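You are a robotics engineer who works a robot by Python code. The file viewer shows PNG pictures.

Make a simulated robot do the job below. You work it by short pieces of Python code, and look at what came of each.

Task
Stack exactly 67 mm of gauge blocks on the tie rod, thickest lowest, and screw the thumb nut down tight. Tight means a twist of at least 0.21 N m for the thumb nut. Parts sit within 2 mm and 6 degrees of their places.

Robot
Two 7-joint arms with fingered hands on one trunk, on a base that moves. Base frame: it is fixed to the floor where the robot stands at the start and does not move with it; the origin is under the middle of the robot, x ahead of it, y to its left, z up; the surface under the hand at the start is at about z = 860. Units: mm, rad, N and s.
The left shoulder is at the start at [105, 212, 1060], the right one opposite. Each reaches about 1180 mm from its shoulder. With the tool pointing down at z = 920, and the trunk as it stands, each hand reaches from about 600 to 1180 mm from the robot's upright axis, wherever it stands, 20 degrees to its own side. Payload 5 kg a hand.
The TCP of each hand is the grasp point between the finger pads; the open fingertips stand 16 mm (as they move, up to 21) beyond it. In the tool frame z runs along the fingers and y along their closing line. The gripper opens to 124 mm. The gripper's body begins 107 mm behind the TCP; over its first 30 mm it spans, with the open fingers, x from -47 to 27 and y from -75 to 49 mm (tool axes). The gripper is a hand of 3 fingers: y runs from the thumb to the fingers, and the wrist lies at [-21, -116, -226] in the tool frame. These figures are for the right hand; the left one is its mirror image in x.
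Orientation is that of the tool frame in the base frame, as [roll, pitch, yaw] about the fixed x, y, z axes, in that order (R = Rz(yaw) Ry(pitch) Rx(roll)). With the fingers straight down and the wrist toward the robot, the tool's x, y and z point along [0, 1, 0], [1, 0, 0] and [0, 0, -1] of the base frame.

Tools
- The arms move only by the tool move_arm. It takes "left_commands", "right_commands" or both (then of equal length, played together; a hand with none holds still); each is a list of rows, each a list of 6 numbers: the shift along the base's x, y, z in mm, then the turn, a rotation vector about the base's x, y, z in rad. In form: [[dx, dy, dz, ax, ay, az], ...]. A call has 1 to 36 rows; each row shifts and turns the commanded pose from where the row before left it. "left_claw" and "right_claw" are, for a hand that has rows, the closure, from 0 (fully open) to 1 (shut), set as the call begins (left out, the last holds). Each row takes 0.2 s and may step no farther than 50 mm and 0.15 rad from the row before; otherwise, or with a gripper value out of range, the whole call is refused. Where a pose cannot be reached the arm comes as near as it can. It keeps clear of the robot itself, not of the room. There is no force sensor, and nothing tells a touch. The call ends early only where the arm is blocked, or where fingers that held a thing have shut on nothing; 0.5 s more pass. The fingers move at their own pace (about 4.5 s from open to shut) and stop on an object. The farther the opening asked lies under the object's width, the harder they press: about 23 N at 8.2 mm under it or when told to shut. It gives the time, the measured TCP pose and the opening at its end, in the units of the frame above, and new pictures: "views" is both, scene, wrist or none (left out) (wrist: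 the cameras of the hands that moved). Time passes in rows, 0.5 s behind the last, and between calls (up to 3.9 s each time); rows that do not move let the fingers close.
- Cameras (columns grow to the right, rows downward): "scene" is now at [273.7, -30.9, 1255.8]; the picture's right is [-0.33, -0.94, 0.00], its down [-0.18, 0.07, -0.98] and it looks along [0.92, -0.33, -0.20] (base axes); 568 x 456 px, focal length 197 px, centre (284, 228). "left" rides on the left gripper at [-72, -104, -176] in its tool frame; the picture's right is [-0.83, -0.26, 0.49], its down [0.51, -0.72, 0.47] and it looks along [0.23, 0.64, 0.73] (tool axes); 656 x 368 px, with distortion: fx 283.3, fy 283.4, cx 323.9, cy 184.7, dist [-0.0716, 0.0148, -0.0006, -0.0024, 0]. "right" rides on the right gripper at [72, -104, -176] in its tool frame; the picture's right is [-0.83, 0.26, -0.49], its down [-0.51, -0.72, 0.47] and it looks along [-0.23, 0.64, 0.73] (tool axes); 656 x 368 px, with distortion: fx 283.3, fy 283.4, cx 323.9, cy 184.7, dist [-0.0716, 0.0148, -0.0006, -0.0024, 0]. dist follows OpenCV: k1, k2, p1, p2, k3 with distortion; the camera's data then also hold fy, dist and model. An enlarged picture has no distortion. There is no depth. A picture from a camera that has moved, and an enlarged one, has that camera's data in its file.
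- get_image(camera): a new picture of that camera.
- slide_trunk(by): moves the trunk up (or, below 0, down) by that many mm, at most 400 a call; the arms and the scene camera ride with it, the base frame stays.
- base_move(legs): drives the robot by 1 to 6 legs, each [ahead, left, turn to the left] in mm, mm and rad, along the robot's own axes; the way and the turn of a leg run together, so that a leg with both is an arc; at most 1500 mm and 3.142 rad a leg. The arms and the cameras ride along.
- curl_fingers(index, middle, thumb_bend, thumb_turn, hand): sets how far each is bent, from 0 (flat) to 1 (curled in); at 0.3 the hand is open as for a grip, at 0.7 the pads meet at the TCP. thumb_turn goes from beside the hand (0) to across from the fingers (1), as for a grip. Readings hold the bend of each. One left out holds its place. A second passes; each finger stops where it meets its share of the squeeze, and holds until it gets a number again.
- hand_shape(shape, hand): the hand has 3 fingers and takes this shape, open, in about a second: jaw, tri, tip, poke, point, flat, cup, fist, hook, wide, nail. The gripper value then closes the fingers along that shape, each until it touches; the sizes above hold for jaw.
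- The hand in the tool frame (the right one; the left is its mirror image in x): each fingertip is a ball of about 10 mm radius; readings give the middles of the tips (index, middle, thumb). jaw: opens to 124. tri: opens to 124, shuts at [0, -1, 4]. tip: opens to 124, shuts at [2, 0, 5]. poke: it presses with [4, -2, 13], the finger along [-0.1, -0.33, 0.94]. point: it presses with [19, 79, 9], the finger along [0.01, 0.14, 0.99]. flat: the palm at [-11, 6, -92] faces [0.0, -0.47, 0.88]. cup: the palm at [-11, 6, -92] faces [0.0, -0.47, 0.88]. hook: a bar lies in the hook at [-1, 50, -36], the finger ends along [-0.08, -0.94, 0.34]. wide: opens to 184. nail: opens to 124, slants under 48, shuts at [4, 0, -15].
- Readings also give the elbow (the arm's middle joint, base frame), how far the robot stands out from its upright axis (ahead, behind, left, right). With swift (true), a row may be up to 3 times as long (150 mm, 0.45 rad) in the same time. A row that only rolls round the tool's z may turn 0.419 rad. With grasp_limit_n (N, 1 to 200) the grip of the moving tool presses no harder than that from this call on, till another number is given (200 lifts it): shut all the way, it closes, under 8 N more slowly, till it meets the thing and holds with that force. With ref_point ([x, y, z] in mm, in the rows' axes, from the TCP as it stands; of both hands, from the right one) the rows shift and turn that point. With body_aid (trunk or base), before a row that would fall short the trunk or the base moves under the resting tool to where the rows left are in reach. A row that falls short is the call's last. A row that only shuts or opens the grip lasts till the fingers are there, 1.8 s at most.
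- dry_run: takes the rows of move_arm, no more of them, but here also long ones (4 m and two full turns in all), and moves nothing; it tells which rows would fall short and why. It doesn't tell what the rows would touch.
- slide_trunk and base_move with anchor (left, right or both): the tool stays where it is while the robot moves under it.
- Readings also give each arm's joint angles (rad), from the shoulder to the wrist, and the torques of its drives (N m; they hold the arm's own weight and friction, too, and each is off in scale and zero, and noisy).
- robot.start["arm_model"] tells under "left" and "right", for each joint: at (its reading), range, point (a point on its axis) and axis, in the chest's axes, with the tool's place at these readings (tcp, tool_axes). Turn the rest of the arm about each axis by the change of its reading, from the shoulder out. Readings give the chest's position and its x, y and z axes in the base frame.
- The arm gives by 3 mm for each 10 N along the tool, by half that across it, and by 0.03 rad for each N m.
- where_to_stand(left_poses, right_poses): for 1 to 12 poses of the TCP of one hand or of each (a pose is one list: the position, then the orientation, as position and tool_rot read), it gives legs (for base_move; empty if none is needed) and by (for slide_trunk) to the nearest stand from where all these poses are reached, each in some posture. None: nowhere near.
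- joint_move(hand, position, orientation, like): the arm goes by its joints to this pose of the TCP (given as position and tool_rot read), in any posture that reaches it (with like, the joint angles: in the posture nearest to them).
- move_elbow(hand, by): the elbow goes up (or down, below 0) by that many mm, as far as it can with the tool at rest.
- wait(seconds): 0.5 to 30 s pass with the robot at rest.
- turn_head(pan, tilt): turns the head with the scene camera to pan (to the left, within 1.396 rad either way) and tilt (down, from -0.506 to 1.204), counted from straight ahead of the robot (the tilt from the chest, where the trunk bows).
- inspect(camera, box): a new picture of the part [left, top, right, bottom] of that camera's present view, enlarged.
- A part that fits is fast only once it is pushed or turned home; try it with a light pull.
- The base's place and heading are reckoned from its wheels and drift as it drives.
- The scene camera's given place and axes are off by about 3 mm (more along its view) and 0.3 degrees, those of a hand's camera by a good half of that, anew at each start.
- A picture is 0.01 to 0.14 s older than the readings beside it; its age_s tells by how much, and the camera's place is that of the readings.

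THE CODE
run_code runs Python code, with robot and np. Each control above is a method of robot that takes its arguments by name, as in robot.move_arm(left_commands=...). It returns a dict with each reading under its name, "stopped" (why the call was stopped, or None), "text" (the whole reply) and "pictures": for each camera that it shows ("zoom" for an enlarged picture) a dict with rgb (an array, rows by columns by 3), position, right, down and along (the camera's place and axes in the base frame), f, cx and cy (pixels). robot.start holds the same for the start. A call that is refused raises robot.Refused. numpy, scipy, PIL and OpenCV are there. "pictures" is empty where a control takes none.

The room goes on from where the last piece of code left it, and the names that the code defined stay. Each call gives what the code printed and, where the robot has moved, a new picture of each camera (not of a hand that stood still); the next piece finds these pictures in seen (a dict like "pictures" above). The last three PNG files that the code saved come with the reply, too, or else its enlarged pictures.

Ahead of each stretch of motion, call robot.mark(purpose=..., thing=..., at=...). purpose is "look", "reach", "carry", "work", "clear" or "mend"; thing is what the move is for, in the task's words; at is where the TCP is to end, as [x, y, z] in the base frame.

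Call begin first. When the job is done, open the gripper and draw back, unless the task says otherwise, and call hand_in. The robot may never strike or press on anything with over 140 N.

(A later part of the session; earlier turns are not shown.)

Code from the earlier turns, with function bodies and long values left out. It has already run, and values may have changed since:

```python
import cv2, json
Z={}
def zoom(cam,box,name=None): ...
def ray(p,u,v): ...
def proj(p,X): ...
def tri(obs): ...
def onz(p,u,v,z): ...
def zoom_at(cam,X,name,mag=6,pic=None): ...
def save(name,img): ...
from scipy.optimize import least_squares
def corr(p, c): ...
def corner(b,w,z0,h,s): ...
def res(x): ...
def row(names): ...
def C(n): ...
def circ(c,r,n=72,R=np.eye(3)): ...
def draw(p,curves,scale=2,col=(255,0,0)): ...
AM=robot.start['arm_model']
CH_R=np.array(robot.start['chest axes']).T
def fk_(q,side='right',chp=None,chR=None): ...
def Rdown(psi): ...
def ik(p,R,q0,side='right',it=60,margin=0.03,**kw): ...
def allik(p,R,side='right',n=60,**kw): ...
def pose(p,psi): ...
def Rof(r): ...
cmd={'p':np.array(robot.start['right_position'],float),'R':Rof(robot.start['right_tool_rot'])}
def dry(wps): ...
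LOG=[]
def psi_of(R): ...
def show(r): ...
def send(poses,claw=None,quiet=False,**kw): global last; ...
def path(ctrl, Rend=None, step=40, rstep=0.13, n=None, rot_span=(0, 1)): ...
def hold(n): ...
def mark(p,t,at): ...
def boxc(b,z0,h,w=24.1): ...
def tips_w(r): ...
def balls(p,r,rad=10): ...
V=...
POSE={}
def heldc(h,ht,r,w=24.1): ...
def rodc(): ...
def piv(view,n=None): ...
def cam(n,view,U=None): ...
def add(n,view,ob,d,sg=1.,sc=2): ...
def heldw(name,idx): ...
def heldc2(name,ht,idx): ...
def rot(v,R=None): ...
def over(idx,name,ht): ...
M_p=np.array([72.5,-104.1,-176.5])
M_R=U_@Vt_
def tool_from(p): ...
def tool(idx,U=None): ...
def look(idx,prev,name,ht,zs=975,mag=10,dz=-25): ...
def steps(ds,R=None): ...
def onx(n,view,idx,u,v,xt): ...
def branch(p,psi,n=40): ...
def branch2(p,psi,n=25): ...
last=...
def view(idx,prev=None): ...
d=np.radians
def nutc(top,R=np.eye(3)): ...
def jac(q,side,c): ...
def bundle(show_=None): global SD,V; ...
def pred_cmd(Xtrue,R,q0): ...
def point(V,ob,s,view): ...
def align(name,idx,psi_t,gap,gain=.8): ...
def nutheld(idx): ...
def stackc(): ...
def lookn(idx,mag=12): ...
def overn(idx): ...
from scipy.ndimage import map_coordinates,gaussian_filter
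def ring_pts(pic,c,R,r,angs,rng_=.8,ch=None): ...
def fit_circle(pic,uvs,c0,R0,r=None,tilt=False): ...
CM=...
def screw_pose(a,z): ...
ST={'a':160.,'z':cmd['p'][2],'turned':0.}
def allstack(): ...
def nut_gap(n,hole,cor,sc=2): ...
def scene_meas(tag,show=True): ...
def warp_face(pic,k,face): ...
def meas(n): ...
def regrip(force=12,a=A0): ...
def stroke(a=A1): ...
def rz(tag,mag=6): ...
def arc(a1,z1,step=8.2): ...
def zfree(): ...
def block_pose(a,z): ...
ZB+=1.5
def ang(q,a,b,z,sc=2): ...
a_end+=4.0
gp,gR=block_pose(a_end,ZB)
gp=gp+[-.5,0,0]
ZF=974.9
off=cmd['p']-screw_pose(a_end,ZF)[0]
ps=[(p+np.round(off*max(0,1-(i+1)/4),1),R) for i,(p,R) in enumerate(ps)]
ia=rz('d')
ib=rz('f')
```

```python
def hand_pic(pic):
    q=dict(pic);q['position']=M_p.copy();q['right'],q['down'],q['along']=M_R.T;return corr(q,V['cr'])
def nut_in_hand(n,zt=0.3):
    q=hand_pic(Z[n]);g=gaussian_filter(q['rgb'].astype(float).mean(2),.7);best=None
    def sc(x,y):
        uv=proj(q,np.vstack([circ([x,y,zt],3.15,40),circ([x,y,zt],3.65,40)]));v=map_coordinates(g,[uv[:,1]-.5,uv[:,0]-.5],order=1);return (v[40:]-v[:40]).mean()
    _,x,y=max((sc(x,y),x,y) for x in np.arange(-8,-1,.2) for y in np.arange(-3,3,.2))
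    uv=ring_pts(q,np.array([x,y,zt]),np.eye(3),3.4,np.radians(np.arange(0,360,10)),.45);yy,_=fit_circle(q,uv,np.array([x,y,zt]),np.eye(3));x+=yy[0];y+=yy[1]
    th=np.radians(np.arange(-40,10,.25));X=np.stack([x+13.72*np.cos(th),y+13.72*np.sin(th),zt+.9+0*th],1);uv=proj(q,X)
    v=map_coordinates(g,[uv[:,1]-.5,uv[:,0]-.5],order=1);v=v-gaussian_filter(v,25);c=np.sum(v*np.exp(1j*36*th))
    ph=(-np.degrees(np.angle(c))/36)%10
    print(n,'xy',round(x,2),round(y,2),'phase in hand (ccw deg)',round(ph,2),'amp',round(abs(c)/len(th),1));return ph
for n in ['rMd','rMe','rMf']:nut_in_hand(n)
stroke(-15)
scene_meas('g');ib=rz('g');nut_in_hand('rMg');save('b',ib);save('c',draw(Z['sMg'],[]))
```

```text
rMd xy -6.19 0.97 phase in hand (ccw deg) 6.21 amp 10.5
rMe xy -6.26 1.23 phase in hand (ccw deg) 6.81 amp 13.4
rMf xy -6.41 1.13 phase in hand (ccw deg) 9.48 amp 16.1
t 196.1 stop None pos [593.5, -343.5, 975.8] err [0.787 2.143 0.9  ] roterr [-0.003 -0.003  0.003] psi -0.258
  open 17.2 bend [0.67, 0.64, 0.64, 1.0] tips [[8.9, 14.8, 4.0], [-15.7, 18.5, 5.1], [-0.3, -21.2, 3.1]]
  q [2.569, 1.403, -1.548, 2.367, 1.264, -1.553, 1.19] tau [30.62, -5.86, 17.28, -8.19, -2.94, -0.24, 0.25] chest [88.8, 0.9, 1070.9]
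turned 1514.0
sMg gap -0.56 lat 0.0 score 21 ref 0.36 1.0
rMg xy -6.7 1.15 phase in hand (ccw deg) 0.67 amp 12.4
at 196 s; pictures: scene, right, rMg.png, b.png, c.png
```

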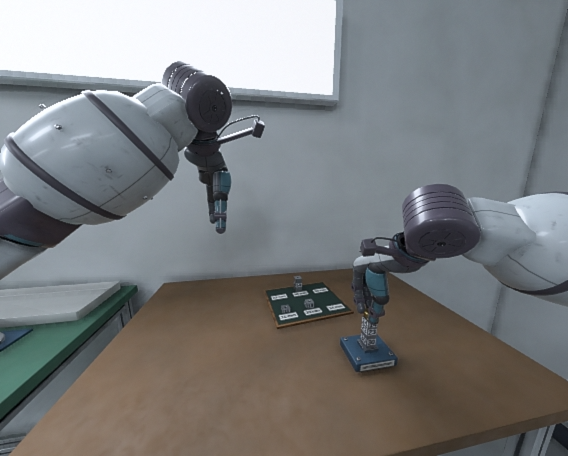

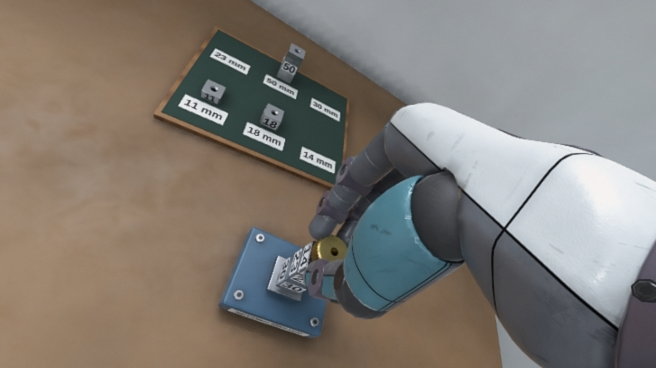

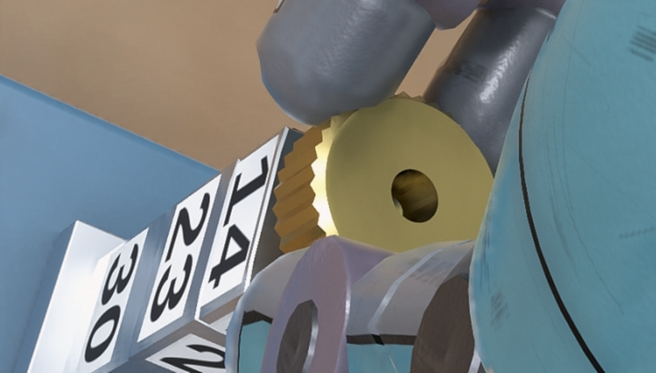

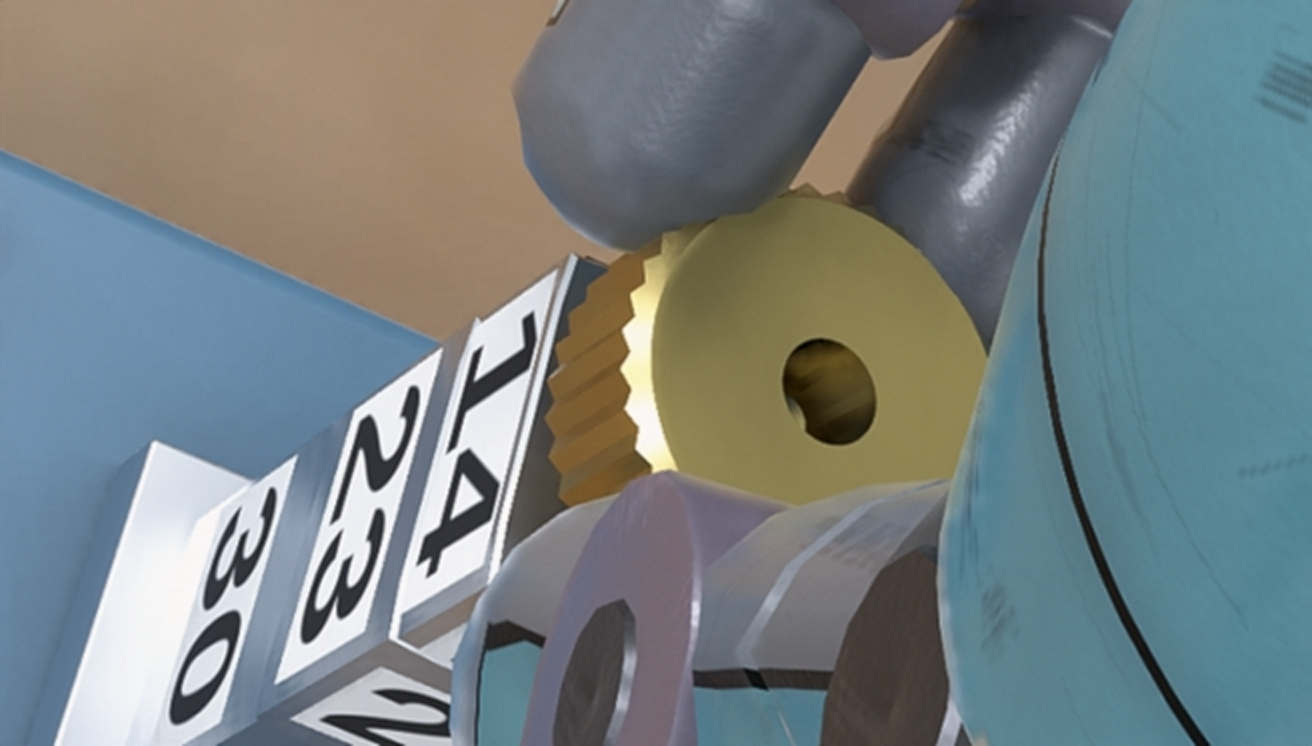

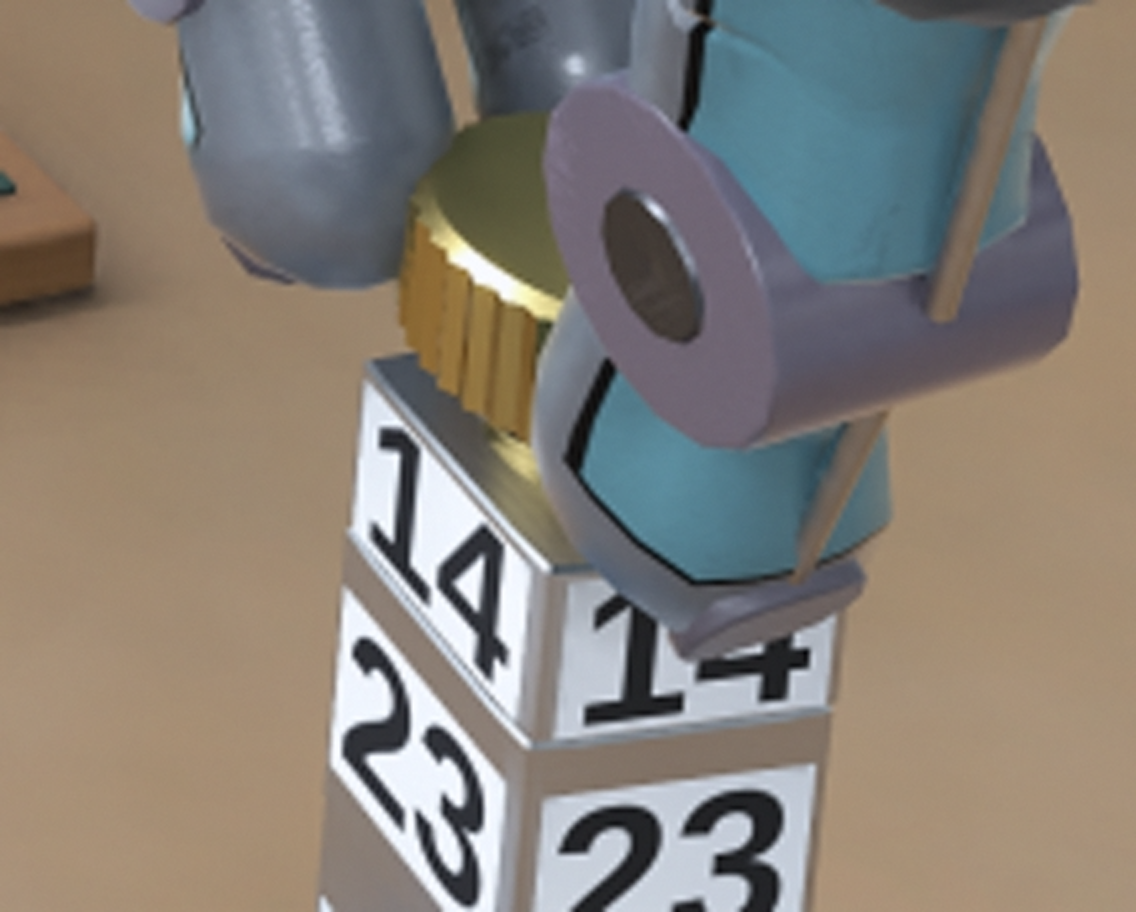

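```python
def link_frames(q):
    m=AM['right'];R=np.eye(3);Rs=[]
    for i in range(7):
        a=np.array(m['axis'][i]);a/=np.linalg.norm(a);R=R@cv2.Rodrigues(a*(q[i]-m['at'][i]))[0];Rs.append(CH_R@R)
    return Rs
def greg(q):
    pc,Rc,pp,ax=fk_(q);Rs=link_frames(q);Y=np.zeros((7,21))
    for j in range(7):
        for l in range(j,7): Y[j,3*l:3*l+3]=np.cross([0,0,1],ax[j])@Rs[l]
    return Y
free=[l for l in LOG if (l['right_opening']>30 and not 43.5<l['clock']<44 and not 182.5<l['clock']<183) or l['clock'] in(71.4,49.6,46.6)]+[POSE['0']]
Ys=np.array([greg(l['right_joint angles']) for l in free]);Ts=np.array([l['right_joint torques'] for l in free])
sg=np.array([.7,.6,.5,.45,.12,.08,.06])
def fg(y): return np.r_[((y[21:28]*(Ys@y[:21])+y[28:]-Ts)/sg).ravel(),(y[21:28]-1)/.05,y[:21]/100]
so=least_squares(fg,np.r_[np.zeros(21),np.ones(7),np.zeros(7)]);G=so.x
resid=(G[21:28]*(Ys@G[:21])+G[28:]-Ts);print(len(free),resid.std(0),G[21:28],G[28:]);sg=resid.std(0)*1.1
def wrench(l,pr=True):
    q=l['right_joint angles'];pc,Rc,pp,ax=fk_(q);c=pc+Rc@[-4.3,0,4]
    J=np.vstack([np.cross(ax,c-pp).T/1000,ax.T]).T;e=(np.array(l['right_joint torques'])-G[28:])/G[21:28]-greg(q)@G[:21]
    A=np.vstack([J/sg[:,None],np.diag([.05,.05,.05,1/.1,1/.1,0])]);b=np.r_[e/sg,np.zeros(6)]
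    w=np.linalg.lstsq(A,b,rcond=None)[0];s=np.sqrt(np.diag(np.linalg.inv(A.T@A)))
    if pr:print(l['clock'],'open',l['right_opening'],'psi',round(np.degrees(psi_of(Rof(l['right_tool_rot'])))),'F on nut',w[:3].round(1),'Mz %.3f +- %.3f'%(w[5],s[5]))
    return w
for l in LOG[-22:]:wrench(l)
```

```text
37 [0.647 0.468 0.377 0.435 0.099 0.066 0.058] [1.175 0.851 1.02  0.938 1.054 0.891 1.001] [-1.702  1.642 -3.755 -1.191 -0.091 -0.103  0.278]
150.3 open 21.0 psi 86 F on nut [-0.1  1.5 -0.5] Mz -0.047 +- 0.088
154.9 open 18.7 psi -63 F on nut [-4.   0.9 -1.1] Mz 0.018 +- 0.093
156.2 open 35.3 psi -63 F on nut [ 0.3  0.1 -0.8] Mz -0.003 +- 0.092
160.8 open 35.4 psi 86 F on nut [-0.6 -0.1 -0.3] Mz -0.107 +- 0.089
162.4 open 17.4 psi 85 F on nut [ 0.6 -0.9 -0.3] Mz -0.026 +- 0.088
167.0 open 17.6 psi -62 F on nut [-1.4  0.6  0.5] Mz -0.004 +- 0.093
168.5 open 36.1 psi -62 F on nut [-0.5  0.6  0.9] Mz -0.013 +- 0.093
173.0 open 36.1 psi 85 F on nut [ 0.4  0.4 -0.6] Mz 0.036 +- 0.089
174.9 open 17.9 psi 85 F on nut [ 1.1 -2.1  1.7] Mz 0.036 +- 0.089
179.3 open 15.1 psi -63 F on nut [-3.5  2.2  3.1] Mz -0.059 +- 0.093
180.7 open 42.9 psi -63 F on nut [0.  0.3 0. ] Mz 0.010 +- 0.093
182.0 open 42.3 psi -48 F on nut [-0.4  0.4  0.3] Mz 0.045 +- 0.090
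182.7 open 30.8 psi -48 F on nut [ 0.2  0.2 -0.3] Mz -0.080 +- 0.090
183.4 open 18.2 psi -48 F on nut [-1.3  1.2 -2.3] Mz 0.012 +- 0.090
185.1 open 18.8 psi -10 F on nut [-0.2 -0.4  5. ] Mz 0.065 +- 0.087
185.7 open 18.9 psi -7 F on nut [-0.3 -0.4  3. ] Mz -0.168 +- 0.088
187.1 open 35.4 psi -6 F on nut [-0.6  0.1  1.5] Mz -0.065 +- 0.088
190.1 open 35.4 psi 85 F on nut [0.2 0.1 0. ] Mz -0.023 +- 0.088
191.8 open 18.7 psi 85 F on nut [1.6 1.1 1. ] Mz 0.074 +- 0.088
193.8 open 17.9 psi 35 F on nut [ 3.5 -0.5  1.7] Mz -0.129 +- 0.094
195.4 open 17.7 psi 0 F on nut [ 2.5 -3.4  2.1] Mz -0.224 +- 0.088
196.1 open 17.2 psi -15 F on nut [ 2.  -5.3  1.5] Mz 0.027 +- 0.088
at 196 s; pictures: none, as the robot has not moved
```

```python
stroke(-19);wrench(last)
ib=rz('h');nut_in_hand('rMh');save('b',ib)
```

```text
t 196.7 stop None pos [593.0, -344.1, 976.3] err [0.    1.629 1.4  ] roterr [ 0.003 -0.007  0.004] psi -0.326
  open 17.0 bend [0.67, 0.64, 0.64, 1.0] tips [[8.9, 14.8, 4.0], [-15.7, 18.5, 5.1], [-0.3, -21.2, 3.1]]
  q [2.566, 1.388, -1.546, 2.372, 1.248, -1.597, 1.269] tau [29.75, -5.74, 17.86, -8.72, -2.97, -0.15, 0.28] chest [88.6, 0.8, 1070.9]
turned 1518.0
196.7 open 17.0 psi -19 F on nut [ 2.6 -5.   1.6] Mz 0.060 +- 0.088
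rMh xy -6.86 0.87 phase in hand (ccw deg) 0.79 amp 14.2
at 197 s; pictures: scene, right, rMh.png, b.png
```

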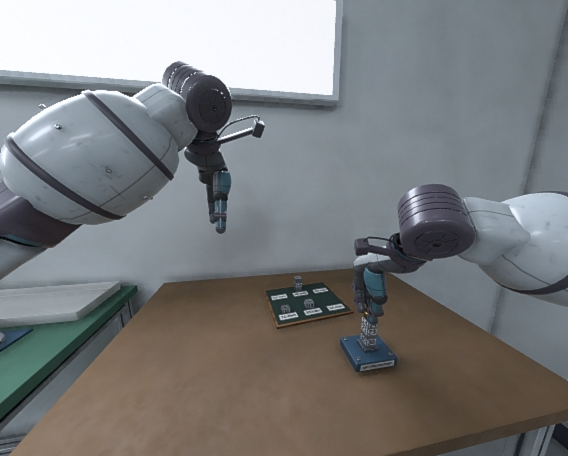

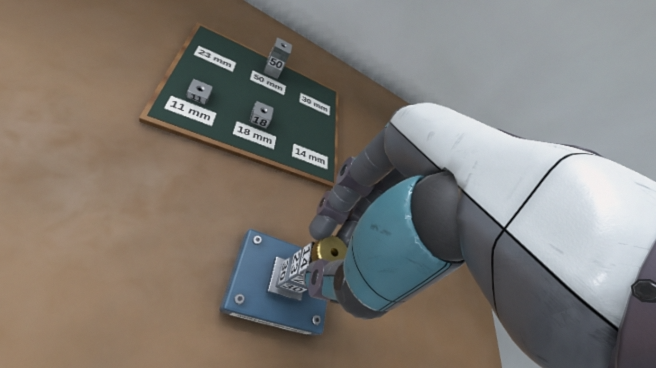

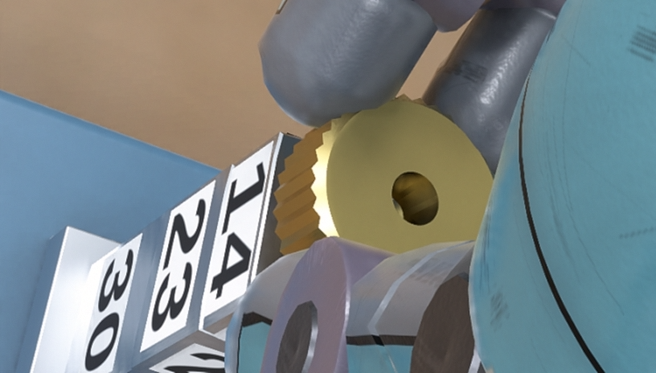

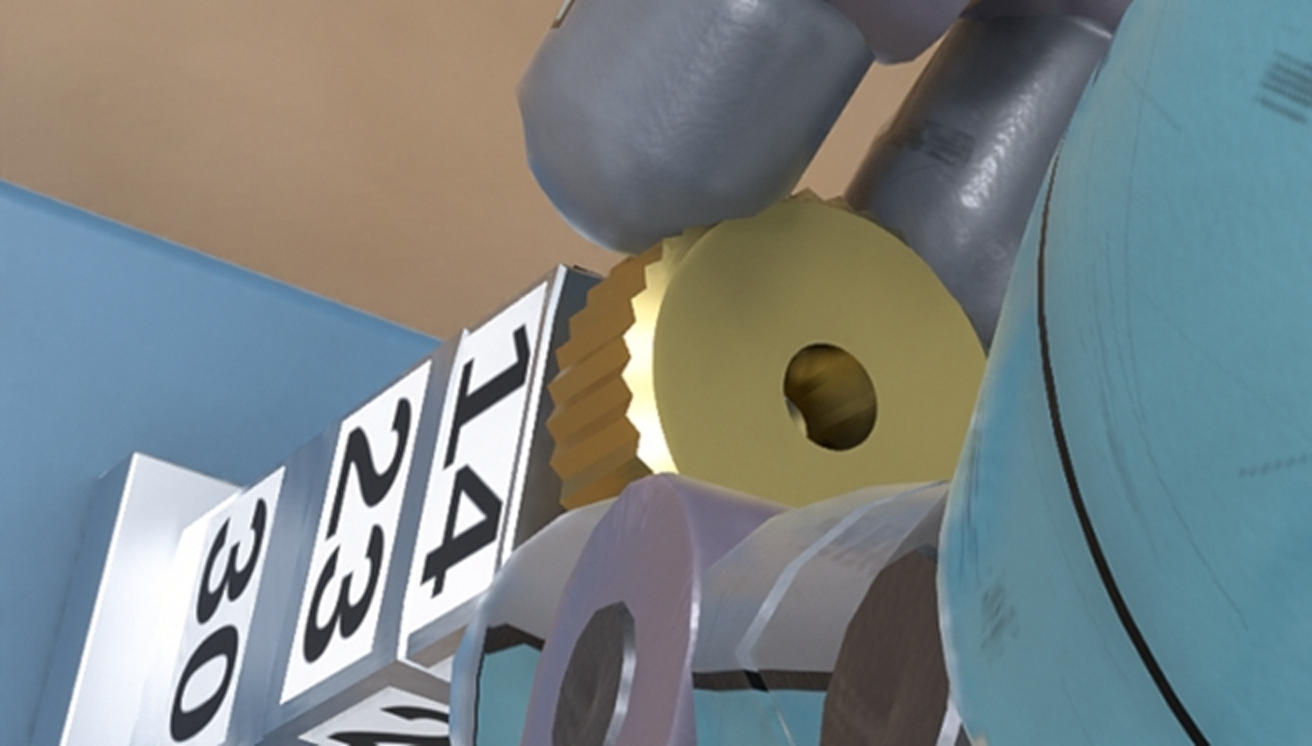

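```python
CM[0]=np.array([591.2,-349.2,0]);CM[-80]=np.array([591.9,-349.6,0])
stroke(-64);wrench(last)
scene_meas('i');ib=rz('i');nut_in_hand('rMi');save('b',ib);save('c',draw(Z['sMi'],[]))
```

```text
t 198.5 stop None pos [597.9, -344.2, 975.7] err [2.374 3.365 0.8  ] roterr [0.001 0.001 0.01 ] psi -1.105
  open 17.0 bend [0.69, 0.63, 0.64, 1.0] tips [[8.1, 11.7, 4.4], [-14.5, 20.0, 5.2], [0.8, -19.2, 3.0]]
  q [2.728, 1.154, -1.772, 2.29, 1.342, -2.005, 2.089] tau [37.81, -5.67, 15.75, -5.32, -0.26, -2.55, 0.2] chest [90.1, -0.1, 1071.6]
turned 1563.0
198.5 open 17.0 psi -63 F on nut [-9.  -5.4 -0.1] Mz -0.291 +- 0.093
sMi gap 0.15 lat -0.15 score 61 ref 0.37 0.99
rMi xy -8.17 1.96 phase in hand (ccw deg) 2.37 amp 3.6
at 198 s; pictures: scene, right, rMi.png, b.png, c.png
```

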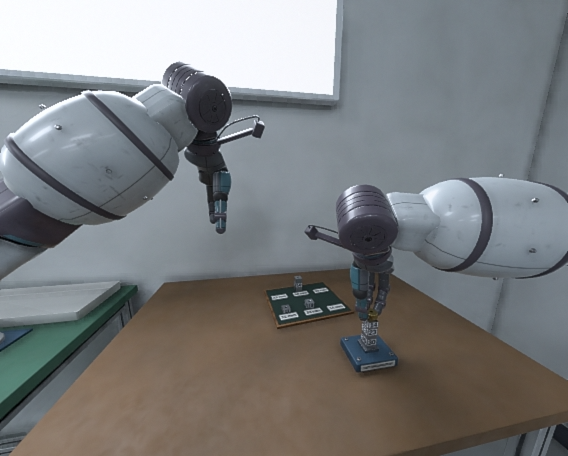

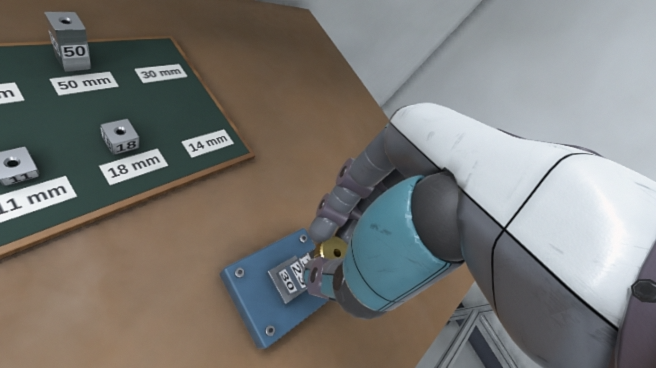

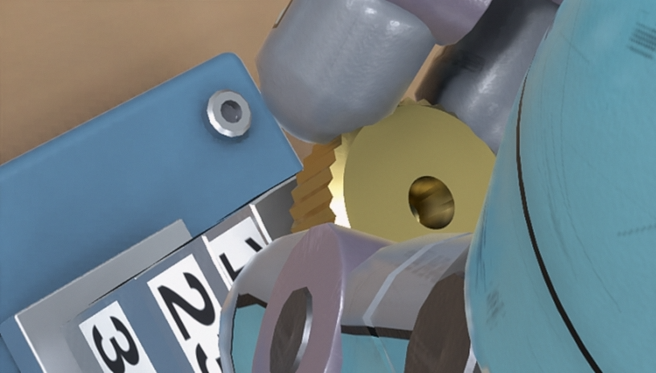

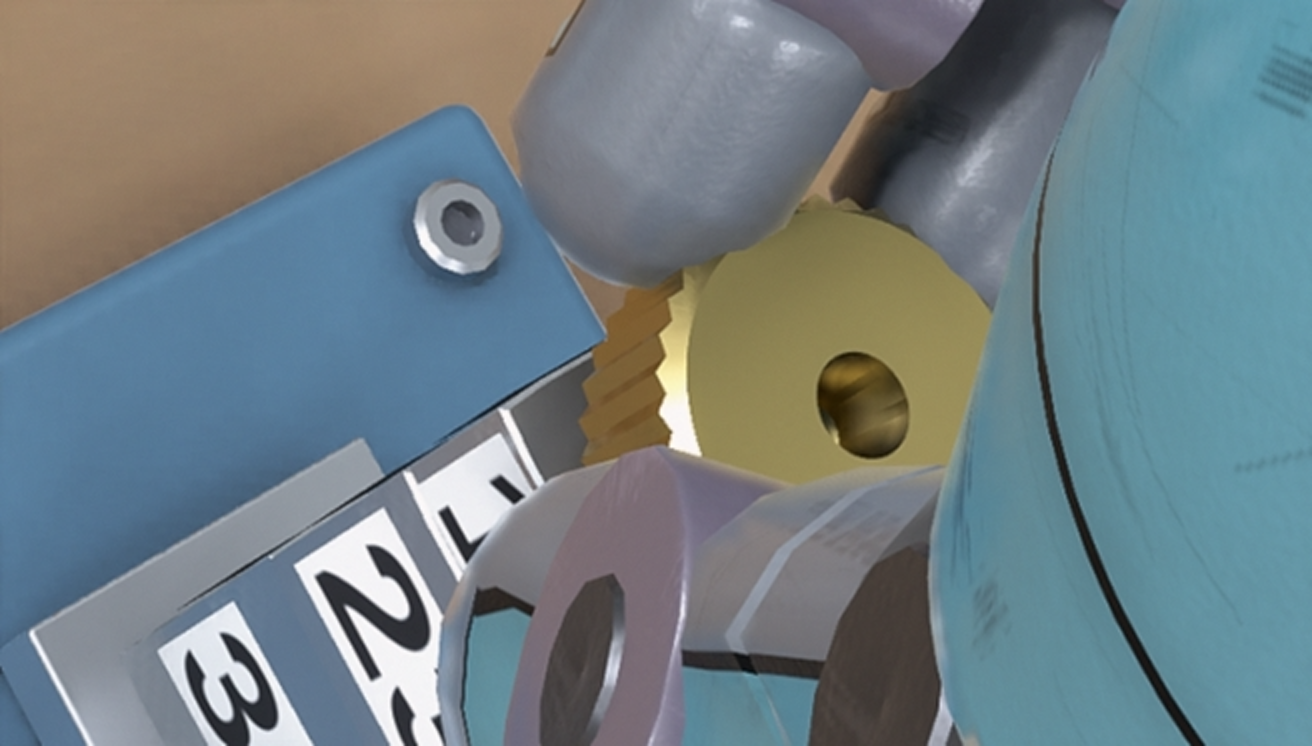

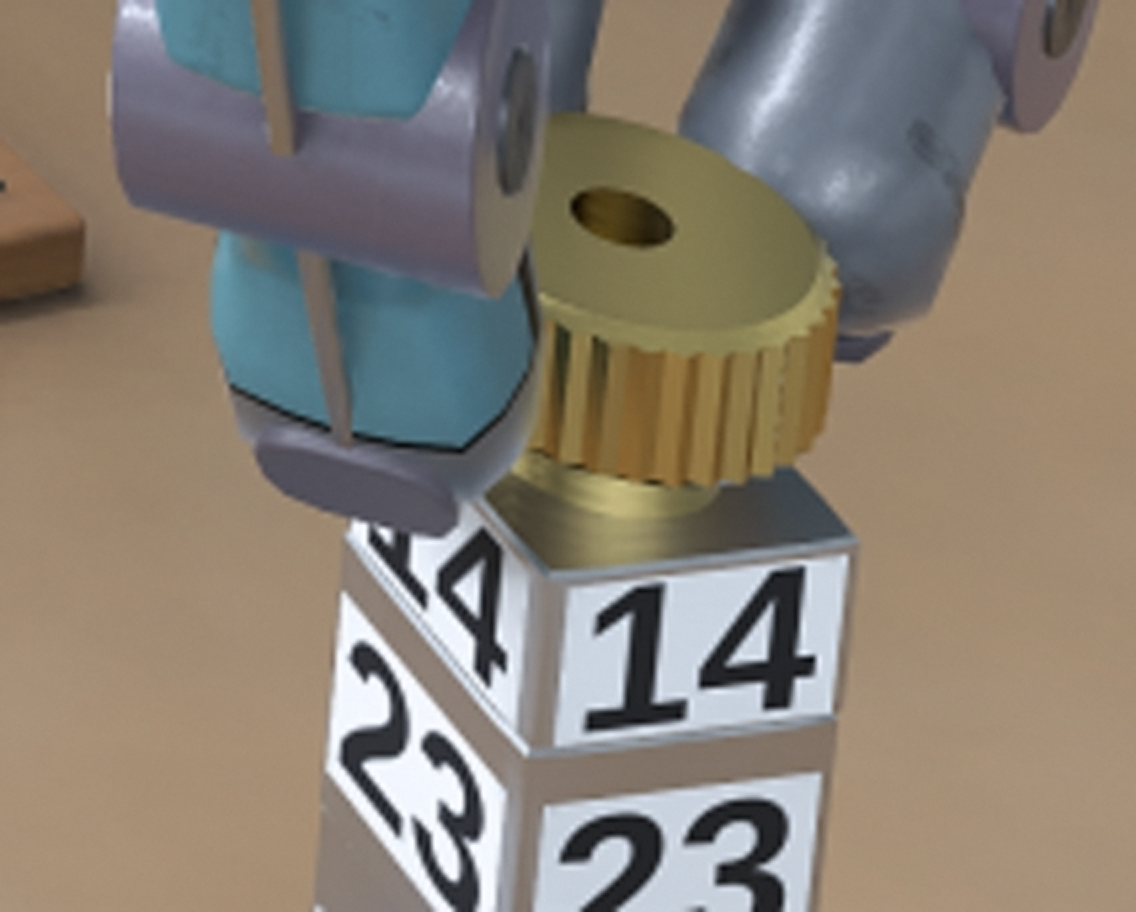

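```python
def sample(n):
    global last
    ws=[wrench(last,False)]
    for _ in range(n):
        r=robot.wait(seconds=0.5);last=r;LOG.append({k:v for k,v in r.items() if k!='pictures'});ws.append(wrench(r))
    ws=np.array(ws);print('mean',ws.mean(0),'+-',.09/np.sqrt(len(ws)));return ws
ws=sample(3)
ib=rz('j');nut_in_hand('rMj');save('b',ib)
```

```text
199.0 open 15.5 psi -63 F on nut [-11.8  -4.5  -0.6] Mz -0.163 +- 0.093
199.5 open 15.5 psi -63 F on nut [-13.   -3.6   0.7] Mz -0.237 +- 0.093
200.0 open 15.6 psi -63 F on nut [-12.7  -4.5   0. ] Mz -0.097 +- 0.093
mean [-11.638  -4.533  -0.012   0.048  -0.032  -0.197] +- 0.045
rMj xy -1.22 -1.99 phase in hand (ccw deg) 9.59 amp 1.2
at 200 s; pictures: scene, rMj.png, b.png
```

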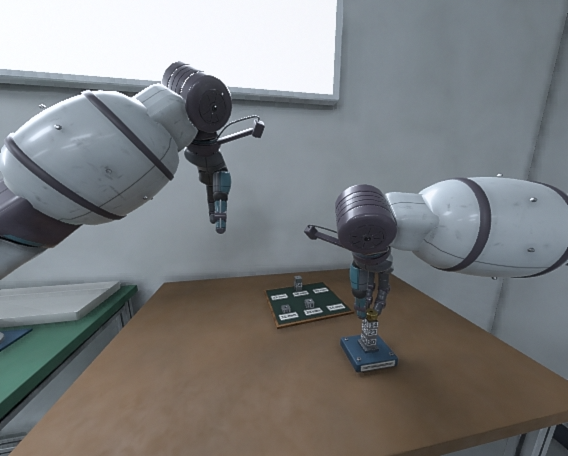

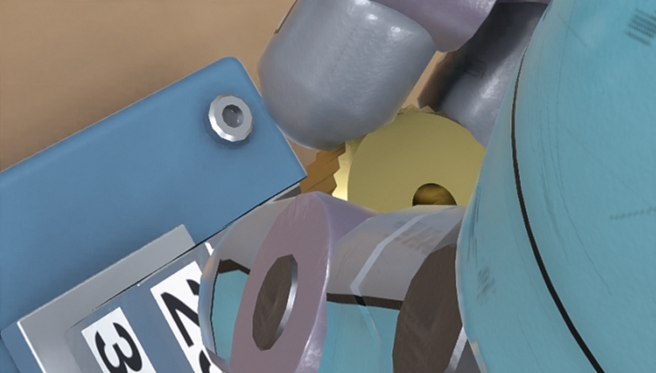

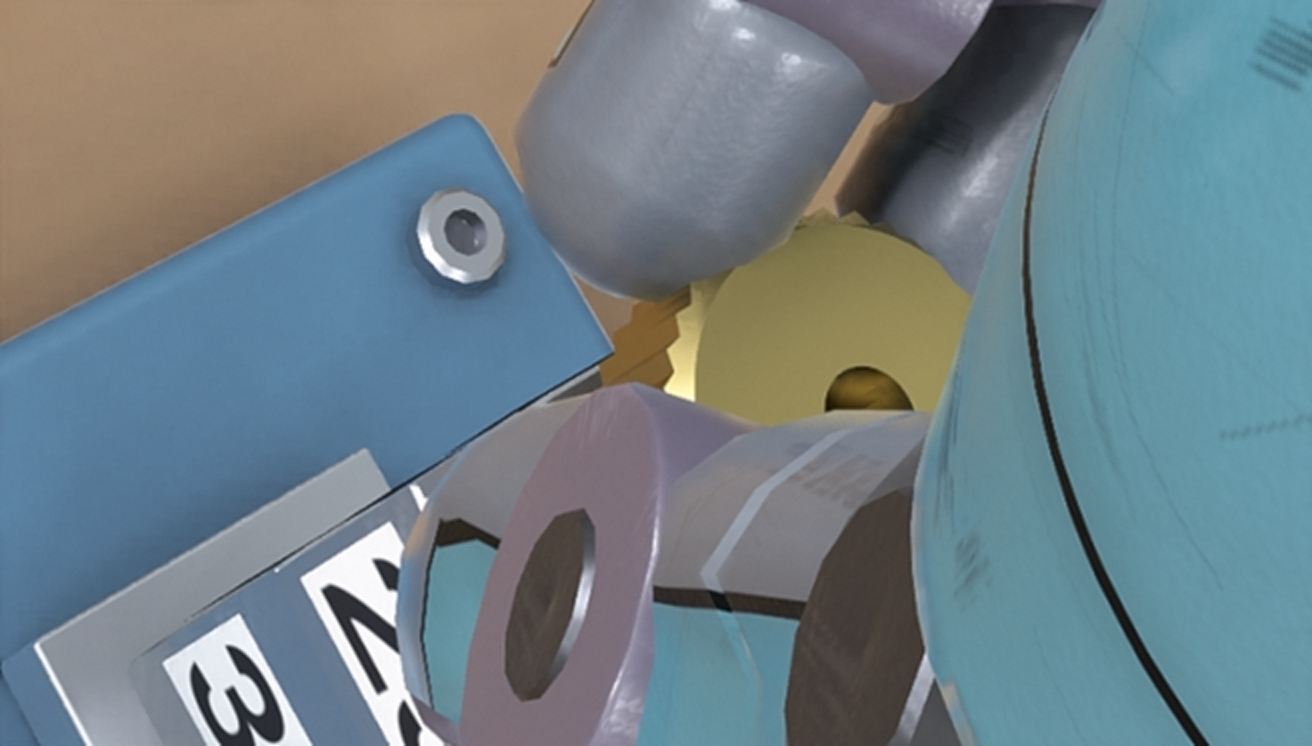

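```python
ZF=974.1
HN=np.array([-2.3,0,0.])
mark('reach','thumb nut',screw_pose(46,ZF)[0])
r=send(hold(1),claw=0.72)
r=send(arc(46,ZF));wrench(r)
view('36','18')
scene_meas('k');ib=rz('k');save('b',ib);save('c',draw(Z['sMk'],[]))
for zt_ in(-1,0,1):nut_in_hand('rMk',zt_)
```

```text
t 201.6 stop None pos [595.6, -347.2, 975.5] err [0.074 0.365 0.6  ] roterr [ 0.001 -0.001  0.006] psi -1.109
  open 36.3 bend [0.59, 0.59, 0.58, 1.0] tips [[8.4, 27.2, 4.9], [-15.5, 27.7, 4.6], [-0.8, -28.7, 4.4]]
  q [2.728, 1.155, -1.772, 2.292, 1.344, -2.009, 2.093] tau [37.46, -10.36, 17.13, -6.54, -1.58, -0.36, 0.35] chest [88.4, -0.9, 1072.3]
t 205.1 stop None pos [589.7, -347.9, 975.6] err [-0.128  0.008  1.5  ] roterr [-0.002 -0.002  0.007] psi 0.812
  open 36.2 bend [0.59, 0.59, 0.59, 1.0] tips [[8.4, 27.2, 4.9], [-15.5, 27.7, 4.6], [0.2, -27.9, 4.5]]
  q [2.487, 1.494, -1.51, 2.15, 1.85, -1.19, -0.134] tau [27.96, -6.97, 19.02, -4.83, -0.02, 0.77, 0.5] chest [88.8, -1.2, 1073.9]
205.1 open 36.2 psi 47 F on nut [-0.2 -0.1  0.4] Mz -0.122 +- 0.094
tool by cam [ 589.706 -346.3    976.312] minus cmd [-0.122  1.609  2.212]
sMk gap 0.2 lat 0.0 score 96 ref 0.43 0.99
rMk xy -3.13 -0.98 phase in hand (ccw deg) 9.46 amp 26.5
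rMk xy -3.58 -0.4 phase in hand (ccw deg) 9.49 amp 17.7
rMk xy -4.02 0.17 phase in hand (ccw deg) 9.45 amp 10.0
at 205 s; pictures: scene, right, rMk.png, b.png, c.png
```

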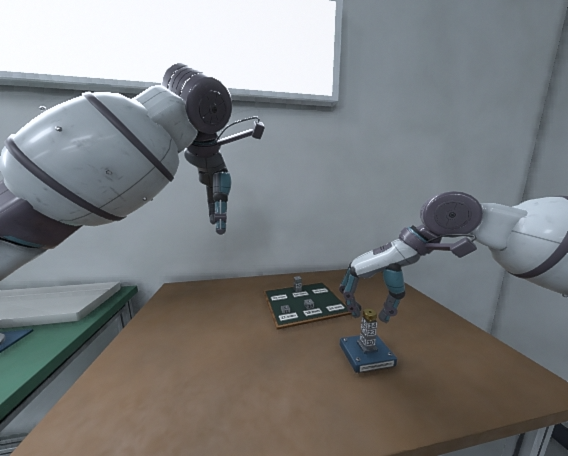

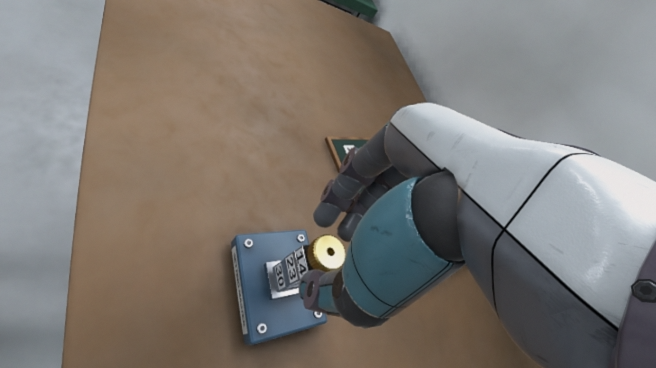

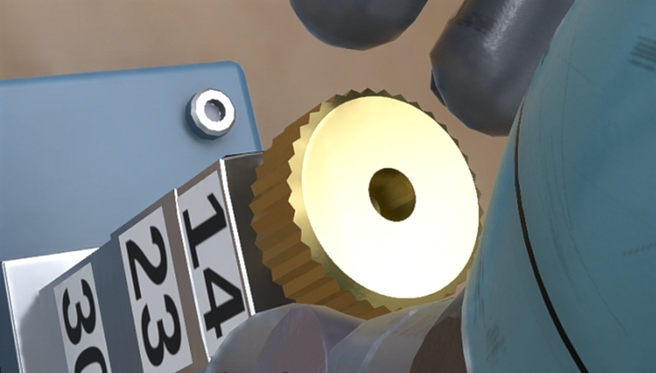

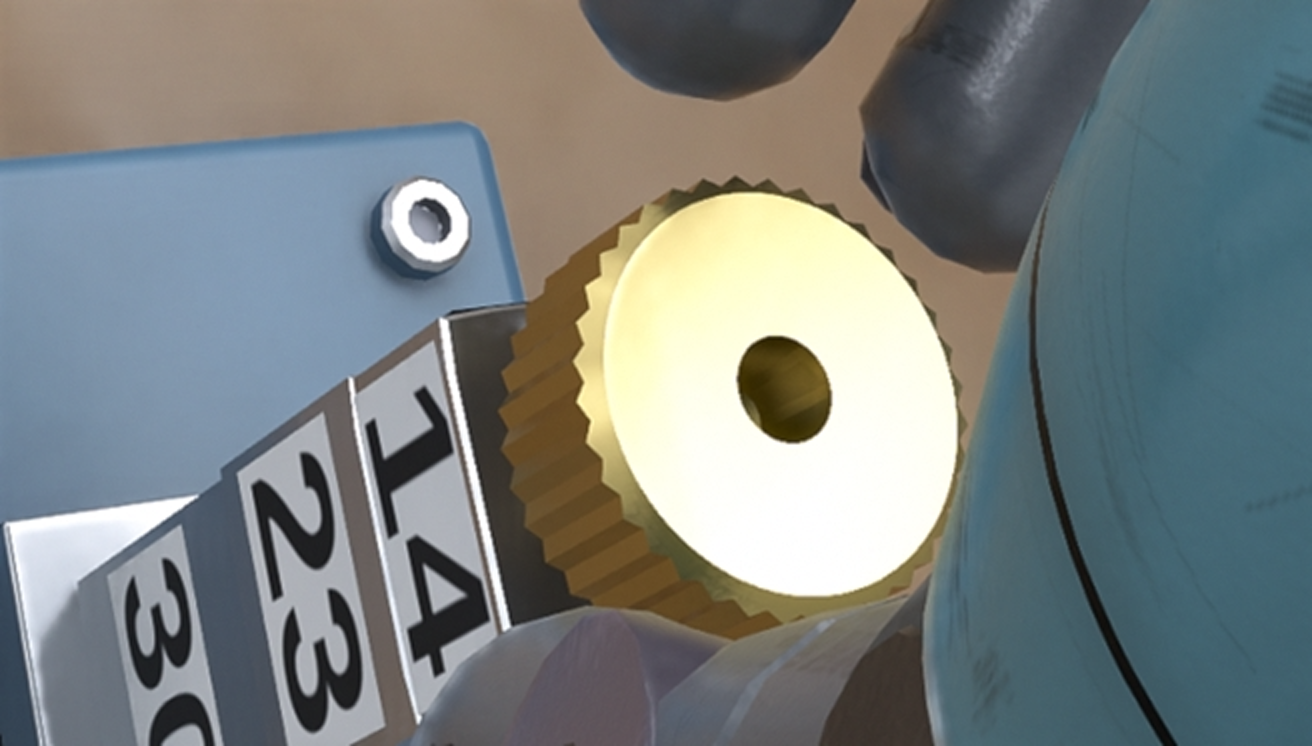

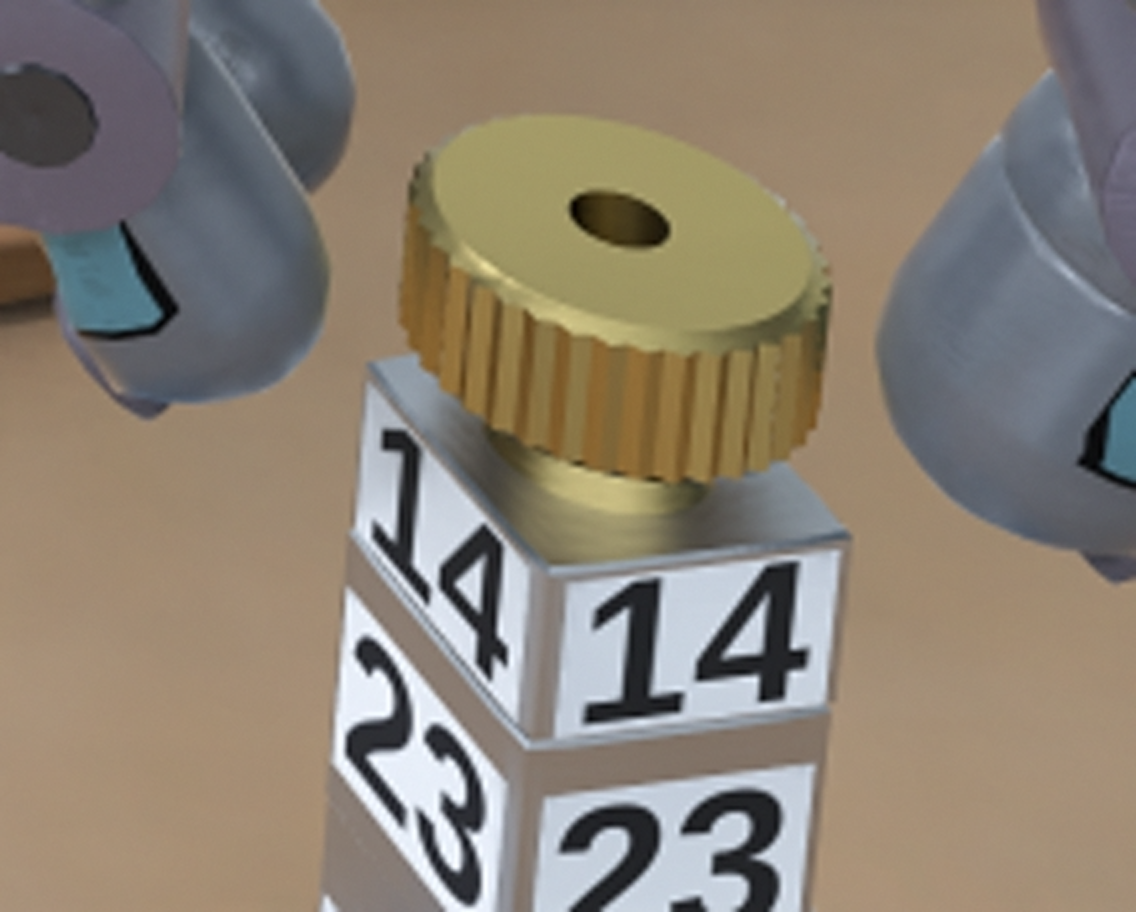

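```python
def flat_r(n,zt,c0,angs):
    q=hand_pic(Z[n]);c=np.array([*c0,zt]);uv=ring_pts(q,c,np.eye(3),12.65,np.radians(angs),.5);y,e=fit_circle(q,uv,c,np.eye(3));return c[:2]+y[:2],y[2],e
print(flat_r('rMk',0,(-3.58,-.4),np.r_[np.arange(50,300,4)]))
print(flat_r('rN29',-2,(-4.3,-.2),np.r_[np.arange(40,160,4),np.arange(-55,-30,4)]))
add('rMk','r36','p23',{(-1,1,1):(348,377)},1.2);add('rMk','r36','plat',{(-1,1,0):(5,522)})
V['nt36']=V['nt32'].copy();add('rMk','r36','nt36',{None:(784.5,389.5)});add('sMk','s36','nt36',{None:(619.5,218)},.8)
add('sMk','s36','p23',{(1,1,1):(349,533),(-1,1,1):(528,748),(-1,-1,1):(831,713)},1.2)
V['fi36']=tri([(cam('rMk','r36'),722/2,-38/2),(cam('sMk','s36'),200/2,275/2)])[0]
bundle(['nt36','vr36']);p,R=tool('36');print(R.T@(V['nt36']-p),V['nt36'][2]-V['rod'][4]-67,R[:,2])
print(onx('sMk','s36','36',150,418,8.5),onx('sMk','s36','36',150,418,12))
del V['fi36']
```

```text
(array([-3.559, -0.399]), np.float64(12.708098718001503), np.float64(0.017205666437378753))
(array([-4.614, -0.128]), np.float64(12.771181068634998), np.float64(0.014774477972159694))
code30:32: RuntimeWarning: invalid value encountered in sqrt
  V.update({k:v.copy() for k,v in un(so.x).items()});SD=un(np.sqrt(np.diag(np.linalg.pinv(so.jac.T@so.jac))))
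rms 0.563620307075393 prior chi2 45.42396035361982
  big ('r23', 'r0', '23', (1, -1, 0), 393, 263, 2.5) [-0.762  2.756]
nt36 [ 591.063 -349.238  977.188] [0.69  0.724 1.494] 
vr36 [-1.337 -0.164  1.416  0.003  0.001 -0.   ] [0.742 0.802 1.198 0.002 0.002 0.003] [-0.71   0.9    0.901  0.003  0.    -0.   ]
[-3.864 -0.159  0.534] 18.465629087580623 [-0.     0.002 -1.   ]
[ 8.5   29.974 17.548] [12.    29.852 15.179]
at 205 s; pictures: none, as the robot has not moved
```

```python
HN=np.array([-1.6,0,0.]);ST['z']=ZF=972.8
r=send([screw_pose(46,ZF)],claw=1.0,grasp_limit_n=25)
r=send(hold(1),claw=1.0);wrench(r)
ia=rz('l');nut_in_hand('rMl',-.8)
# the nut really sits 3.1 mm from the TCP: turn about that point
c0=cmd['p']+Rdown(d(46))@[-3.1,-.1,0];c0[2]=0;print(c0)
HN=np.array([-3.1,-.1,0]);CM={k:c0.copy() for k in CM}
stroke(13);wrench(last)
scene_meas('m');ib=rz('m');nut_in_hand('rMm',-.8);save('a',ia);save('b',ib);save('c',draw(Z['sMm'],[]))
```

```text
t 205.7 stop None pos [588.2, -346.8, 974.3] err [-2.131  1.594  1.5  ] roterr [-0.     0.001  0.005] psi 0.81
  open 27.2 bend [0.61, 0.63, 0.61, 1.0] tips [[9.2, 24.1, 5.7], [-15.3, 20.8, 5.0], [-0.3, -24.2, 4.2]]
  q [2.485, 1.496, -1.511, 2.152, 1.848, -1.189, -0.133] tau [28.23, -6.7, 19.59, -3.89, -0.08, 0.84, 0.44] chest [88.7, -1.3, 1073.9]
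t 206.4 stop None pos [590.5, -347.0, 973.8] err [0.169 1.394 1.   ] roterr [-0.     0.001  0.005] psi 0.81
  open 19.2 bend [0.64, 0.64, 0.61, 1.0] tips [[9.3, 17.2, 5.9], [-14.4, 17.8, 4.8], [0.3, -24.8, 3.8]]
  q [2.485, 1.494, -1.511, 2.152, 1.848, -1.189, -0.131] tau [27.79, -6.42, 18.19, -4.64, -0.13, 0.34, 0.37] chest [88.8, -1.0, 1073.9]
206.4 open 19.2 psi 46 F on nut [-1.1 -1.3 -0.7] Mz -0.015 +- 0.094
rMl xy -3.78 -0.48 phase in hand (ccw deg) 9.44 amp 13.6
[ 592.492 -350.62     0.   ]
t 208.3 stop None pos [590.7, -344.8, 972.6] err [-1.192  2.777 -0.2  ] roterr [-0.004 -0.001  0.014] psi 0.242
  open 17.1 bend [0.69, 0.65, 0.62, 1.0] tips [[9.5, 13.2, 3.9], [-16.8, 17.2, 4.3], [0.5, -21.1, 3.7]]
  q [2.471, 1.496, -1.466, 2.3, 1.463, -1.283, 0.604] tau [28.7, -2.12, 20.02, -10.89, -3.63, 0.24, 0.24] chest [88.4, 1.5, 1073.0]
turned 1596.0
208.3 open 17.1 psi 14 F on nut [ 4.5 -9.1  4.5] Mz -0.216 +- 0.090
sMm gap -0.04 lat 0.0 score 98 ref 0.47 0.99
rMm xy -7.19 1.24 phase in hand (ccw deg) 1.96 amp 6.0
at 208 s; pictures: scene, right, a.png, b.png, c.png
```

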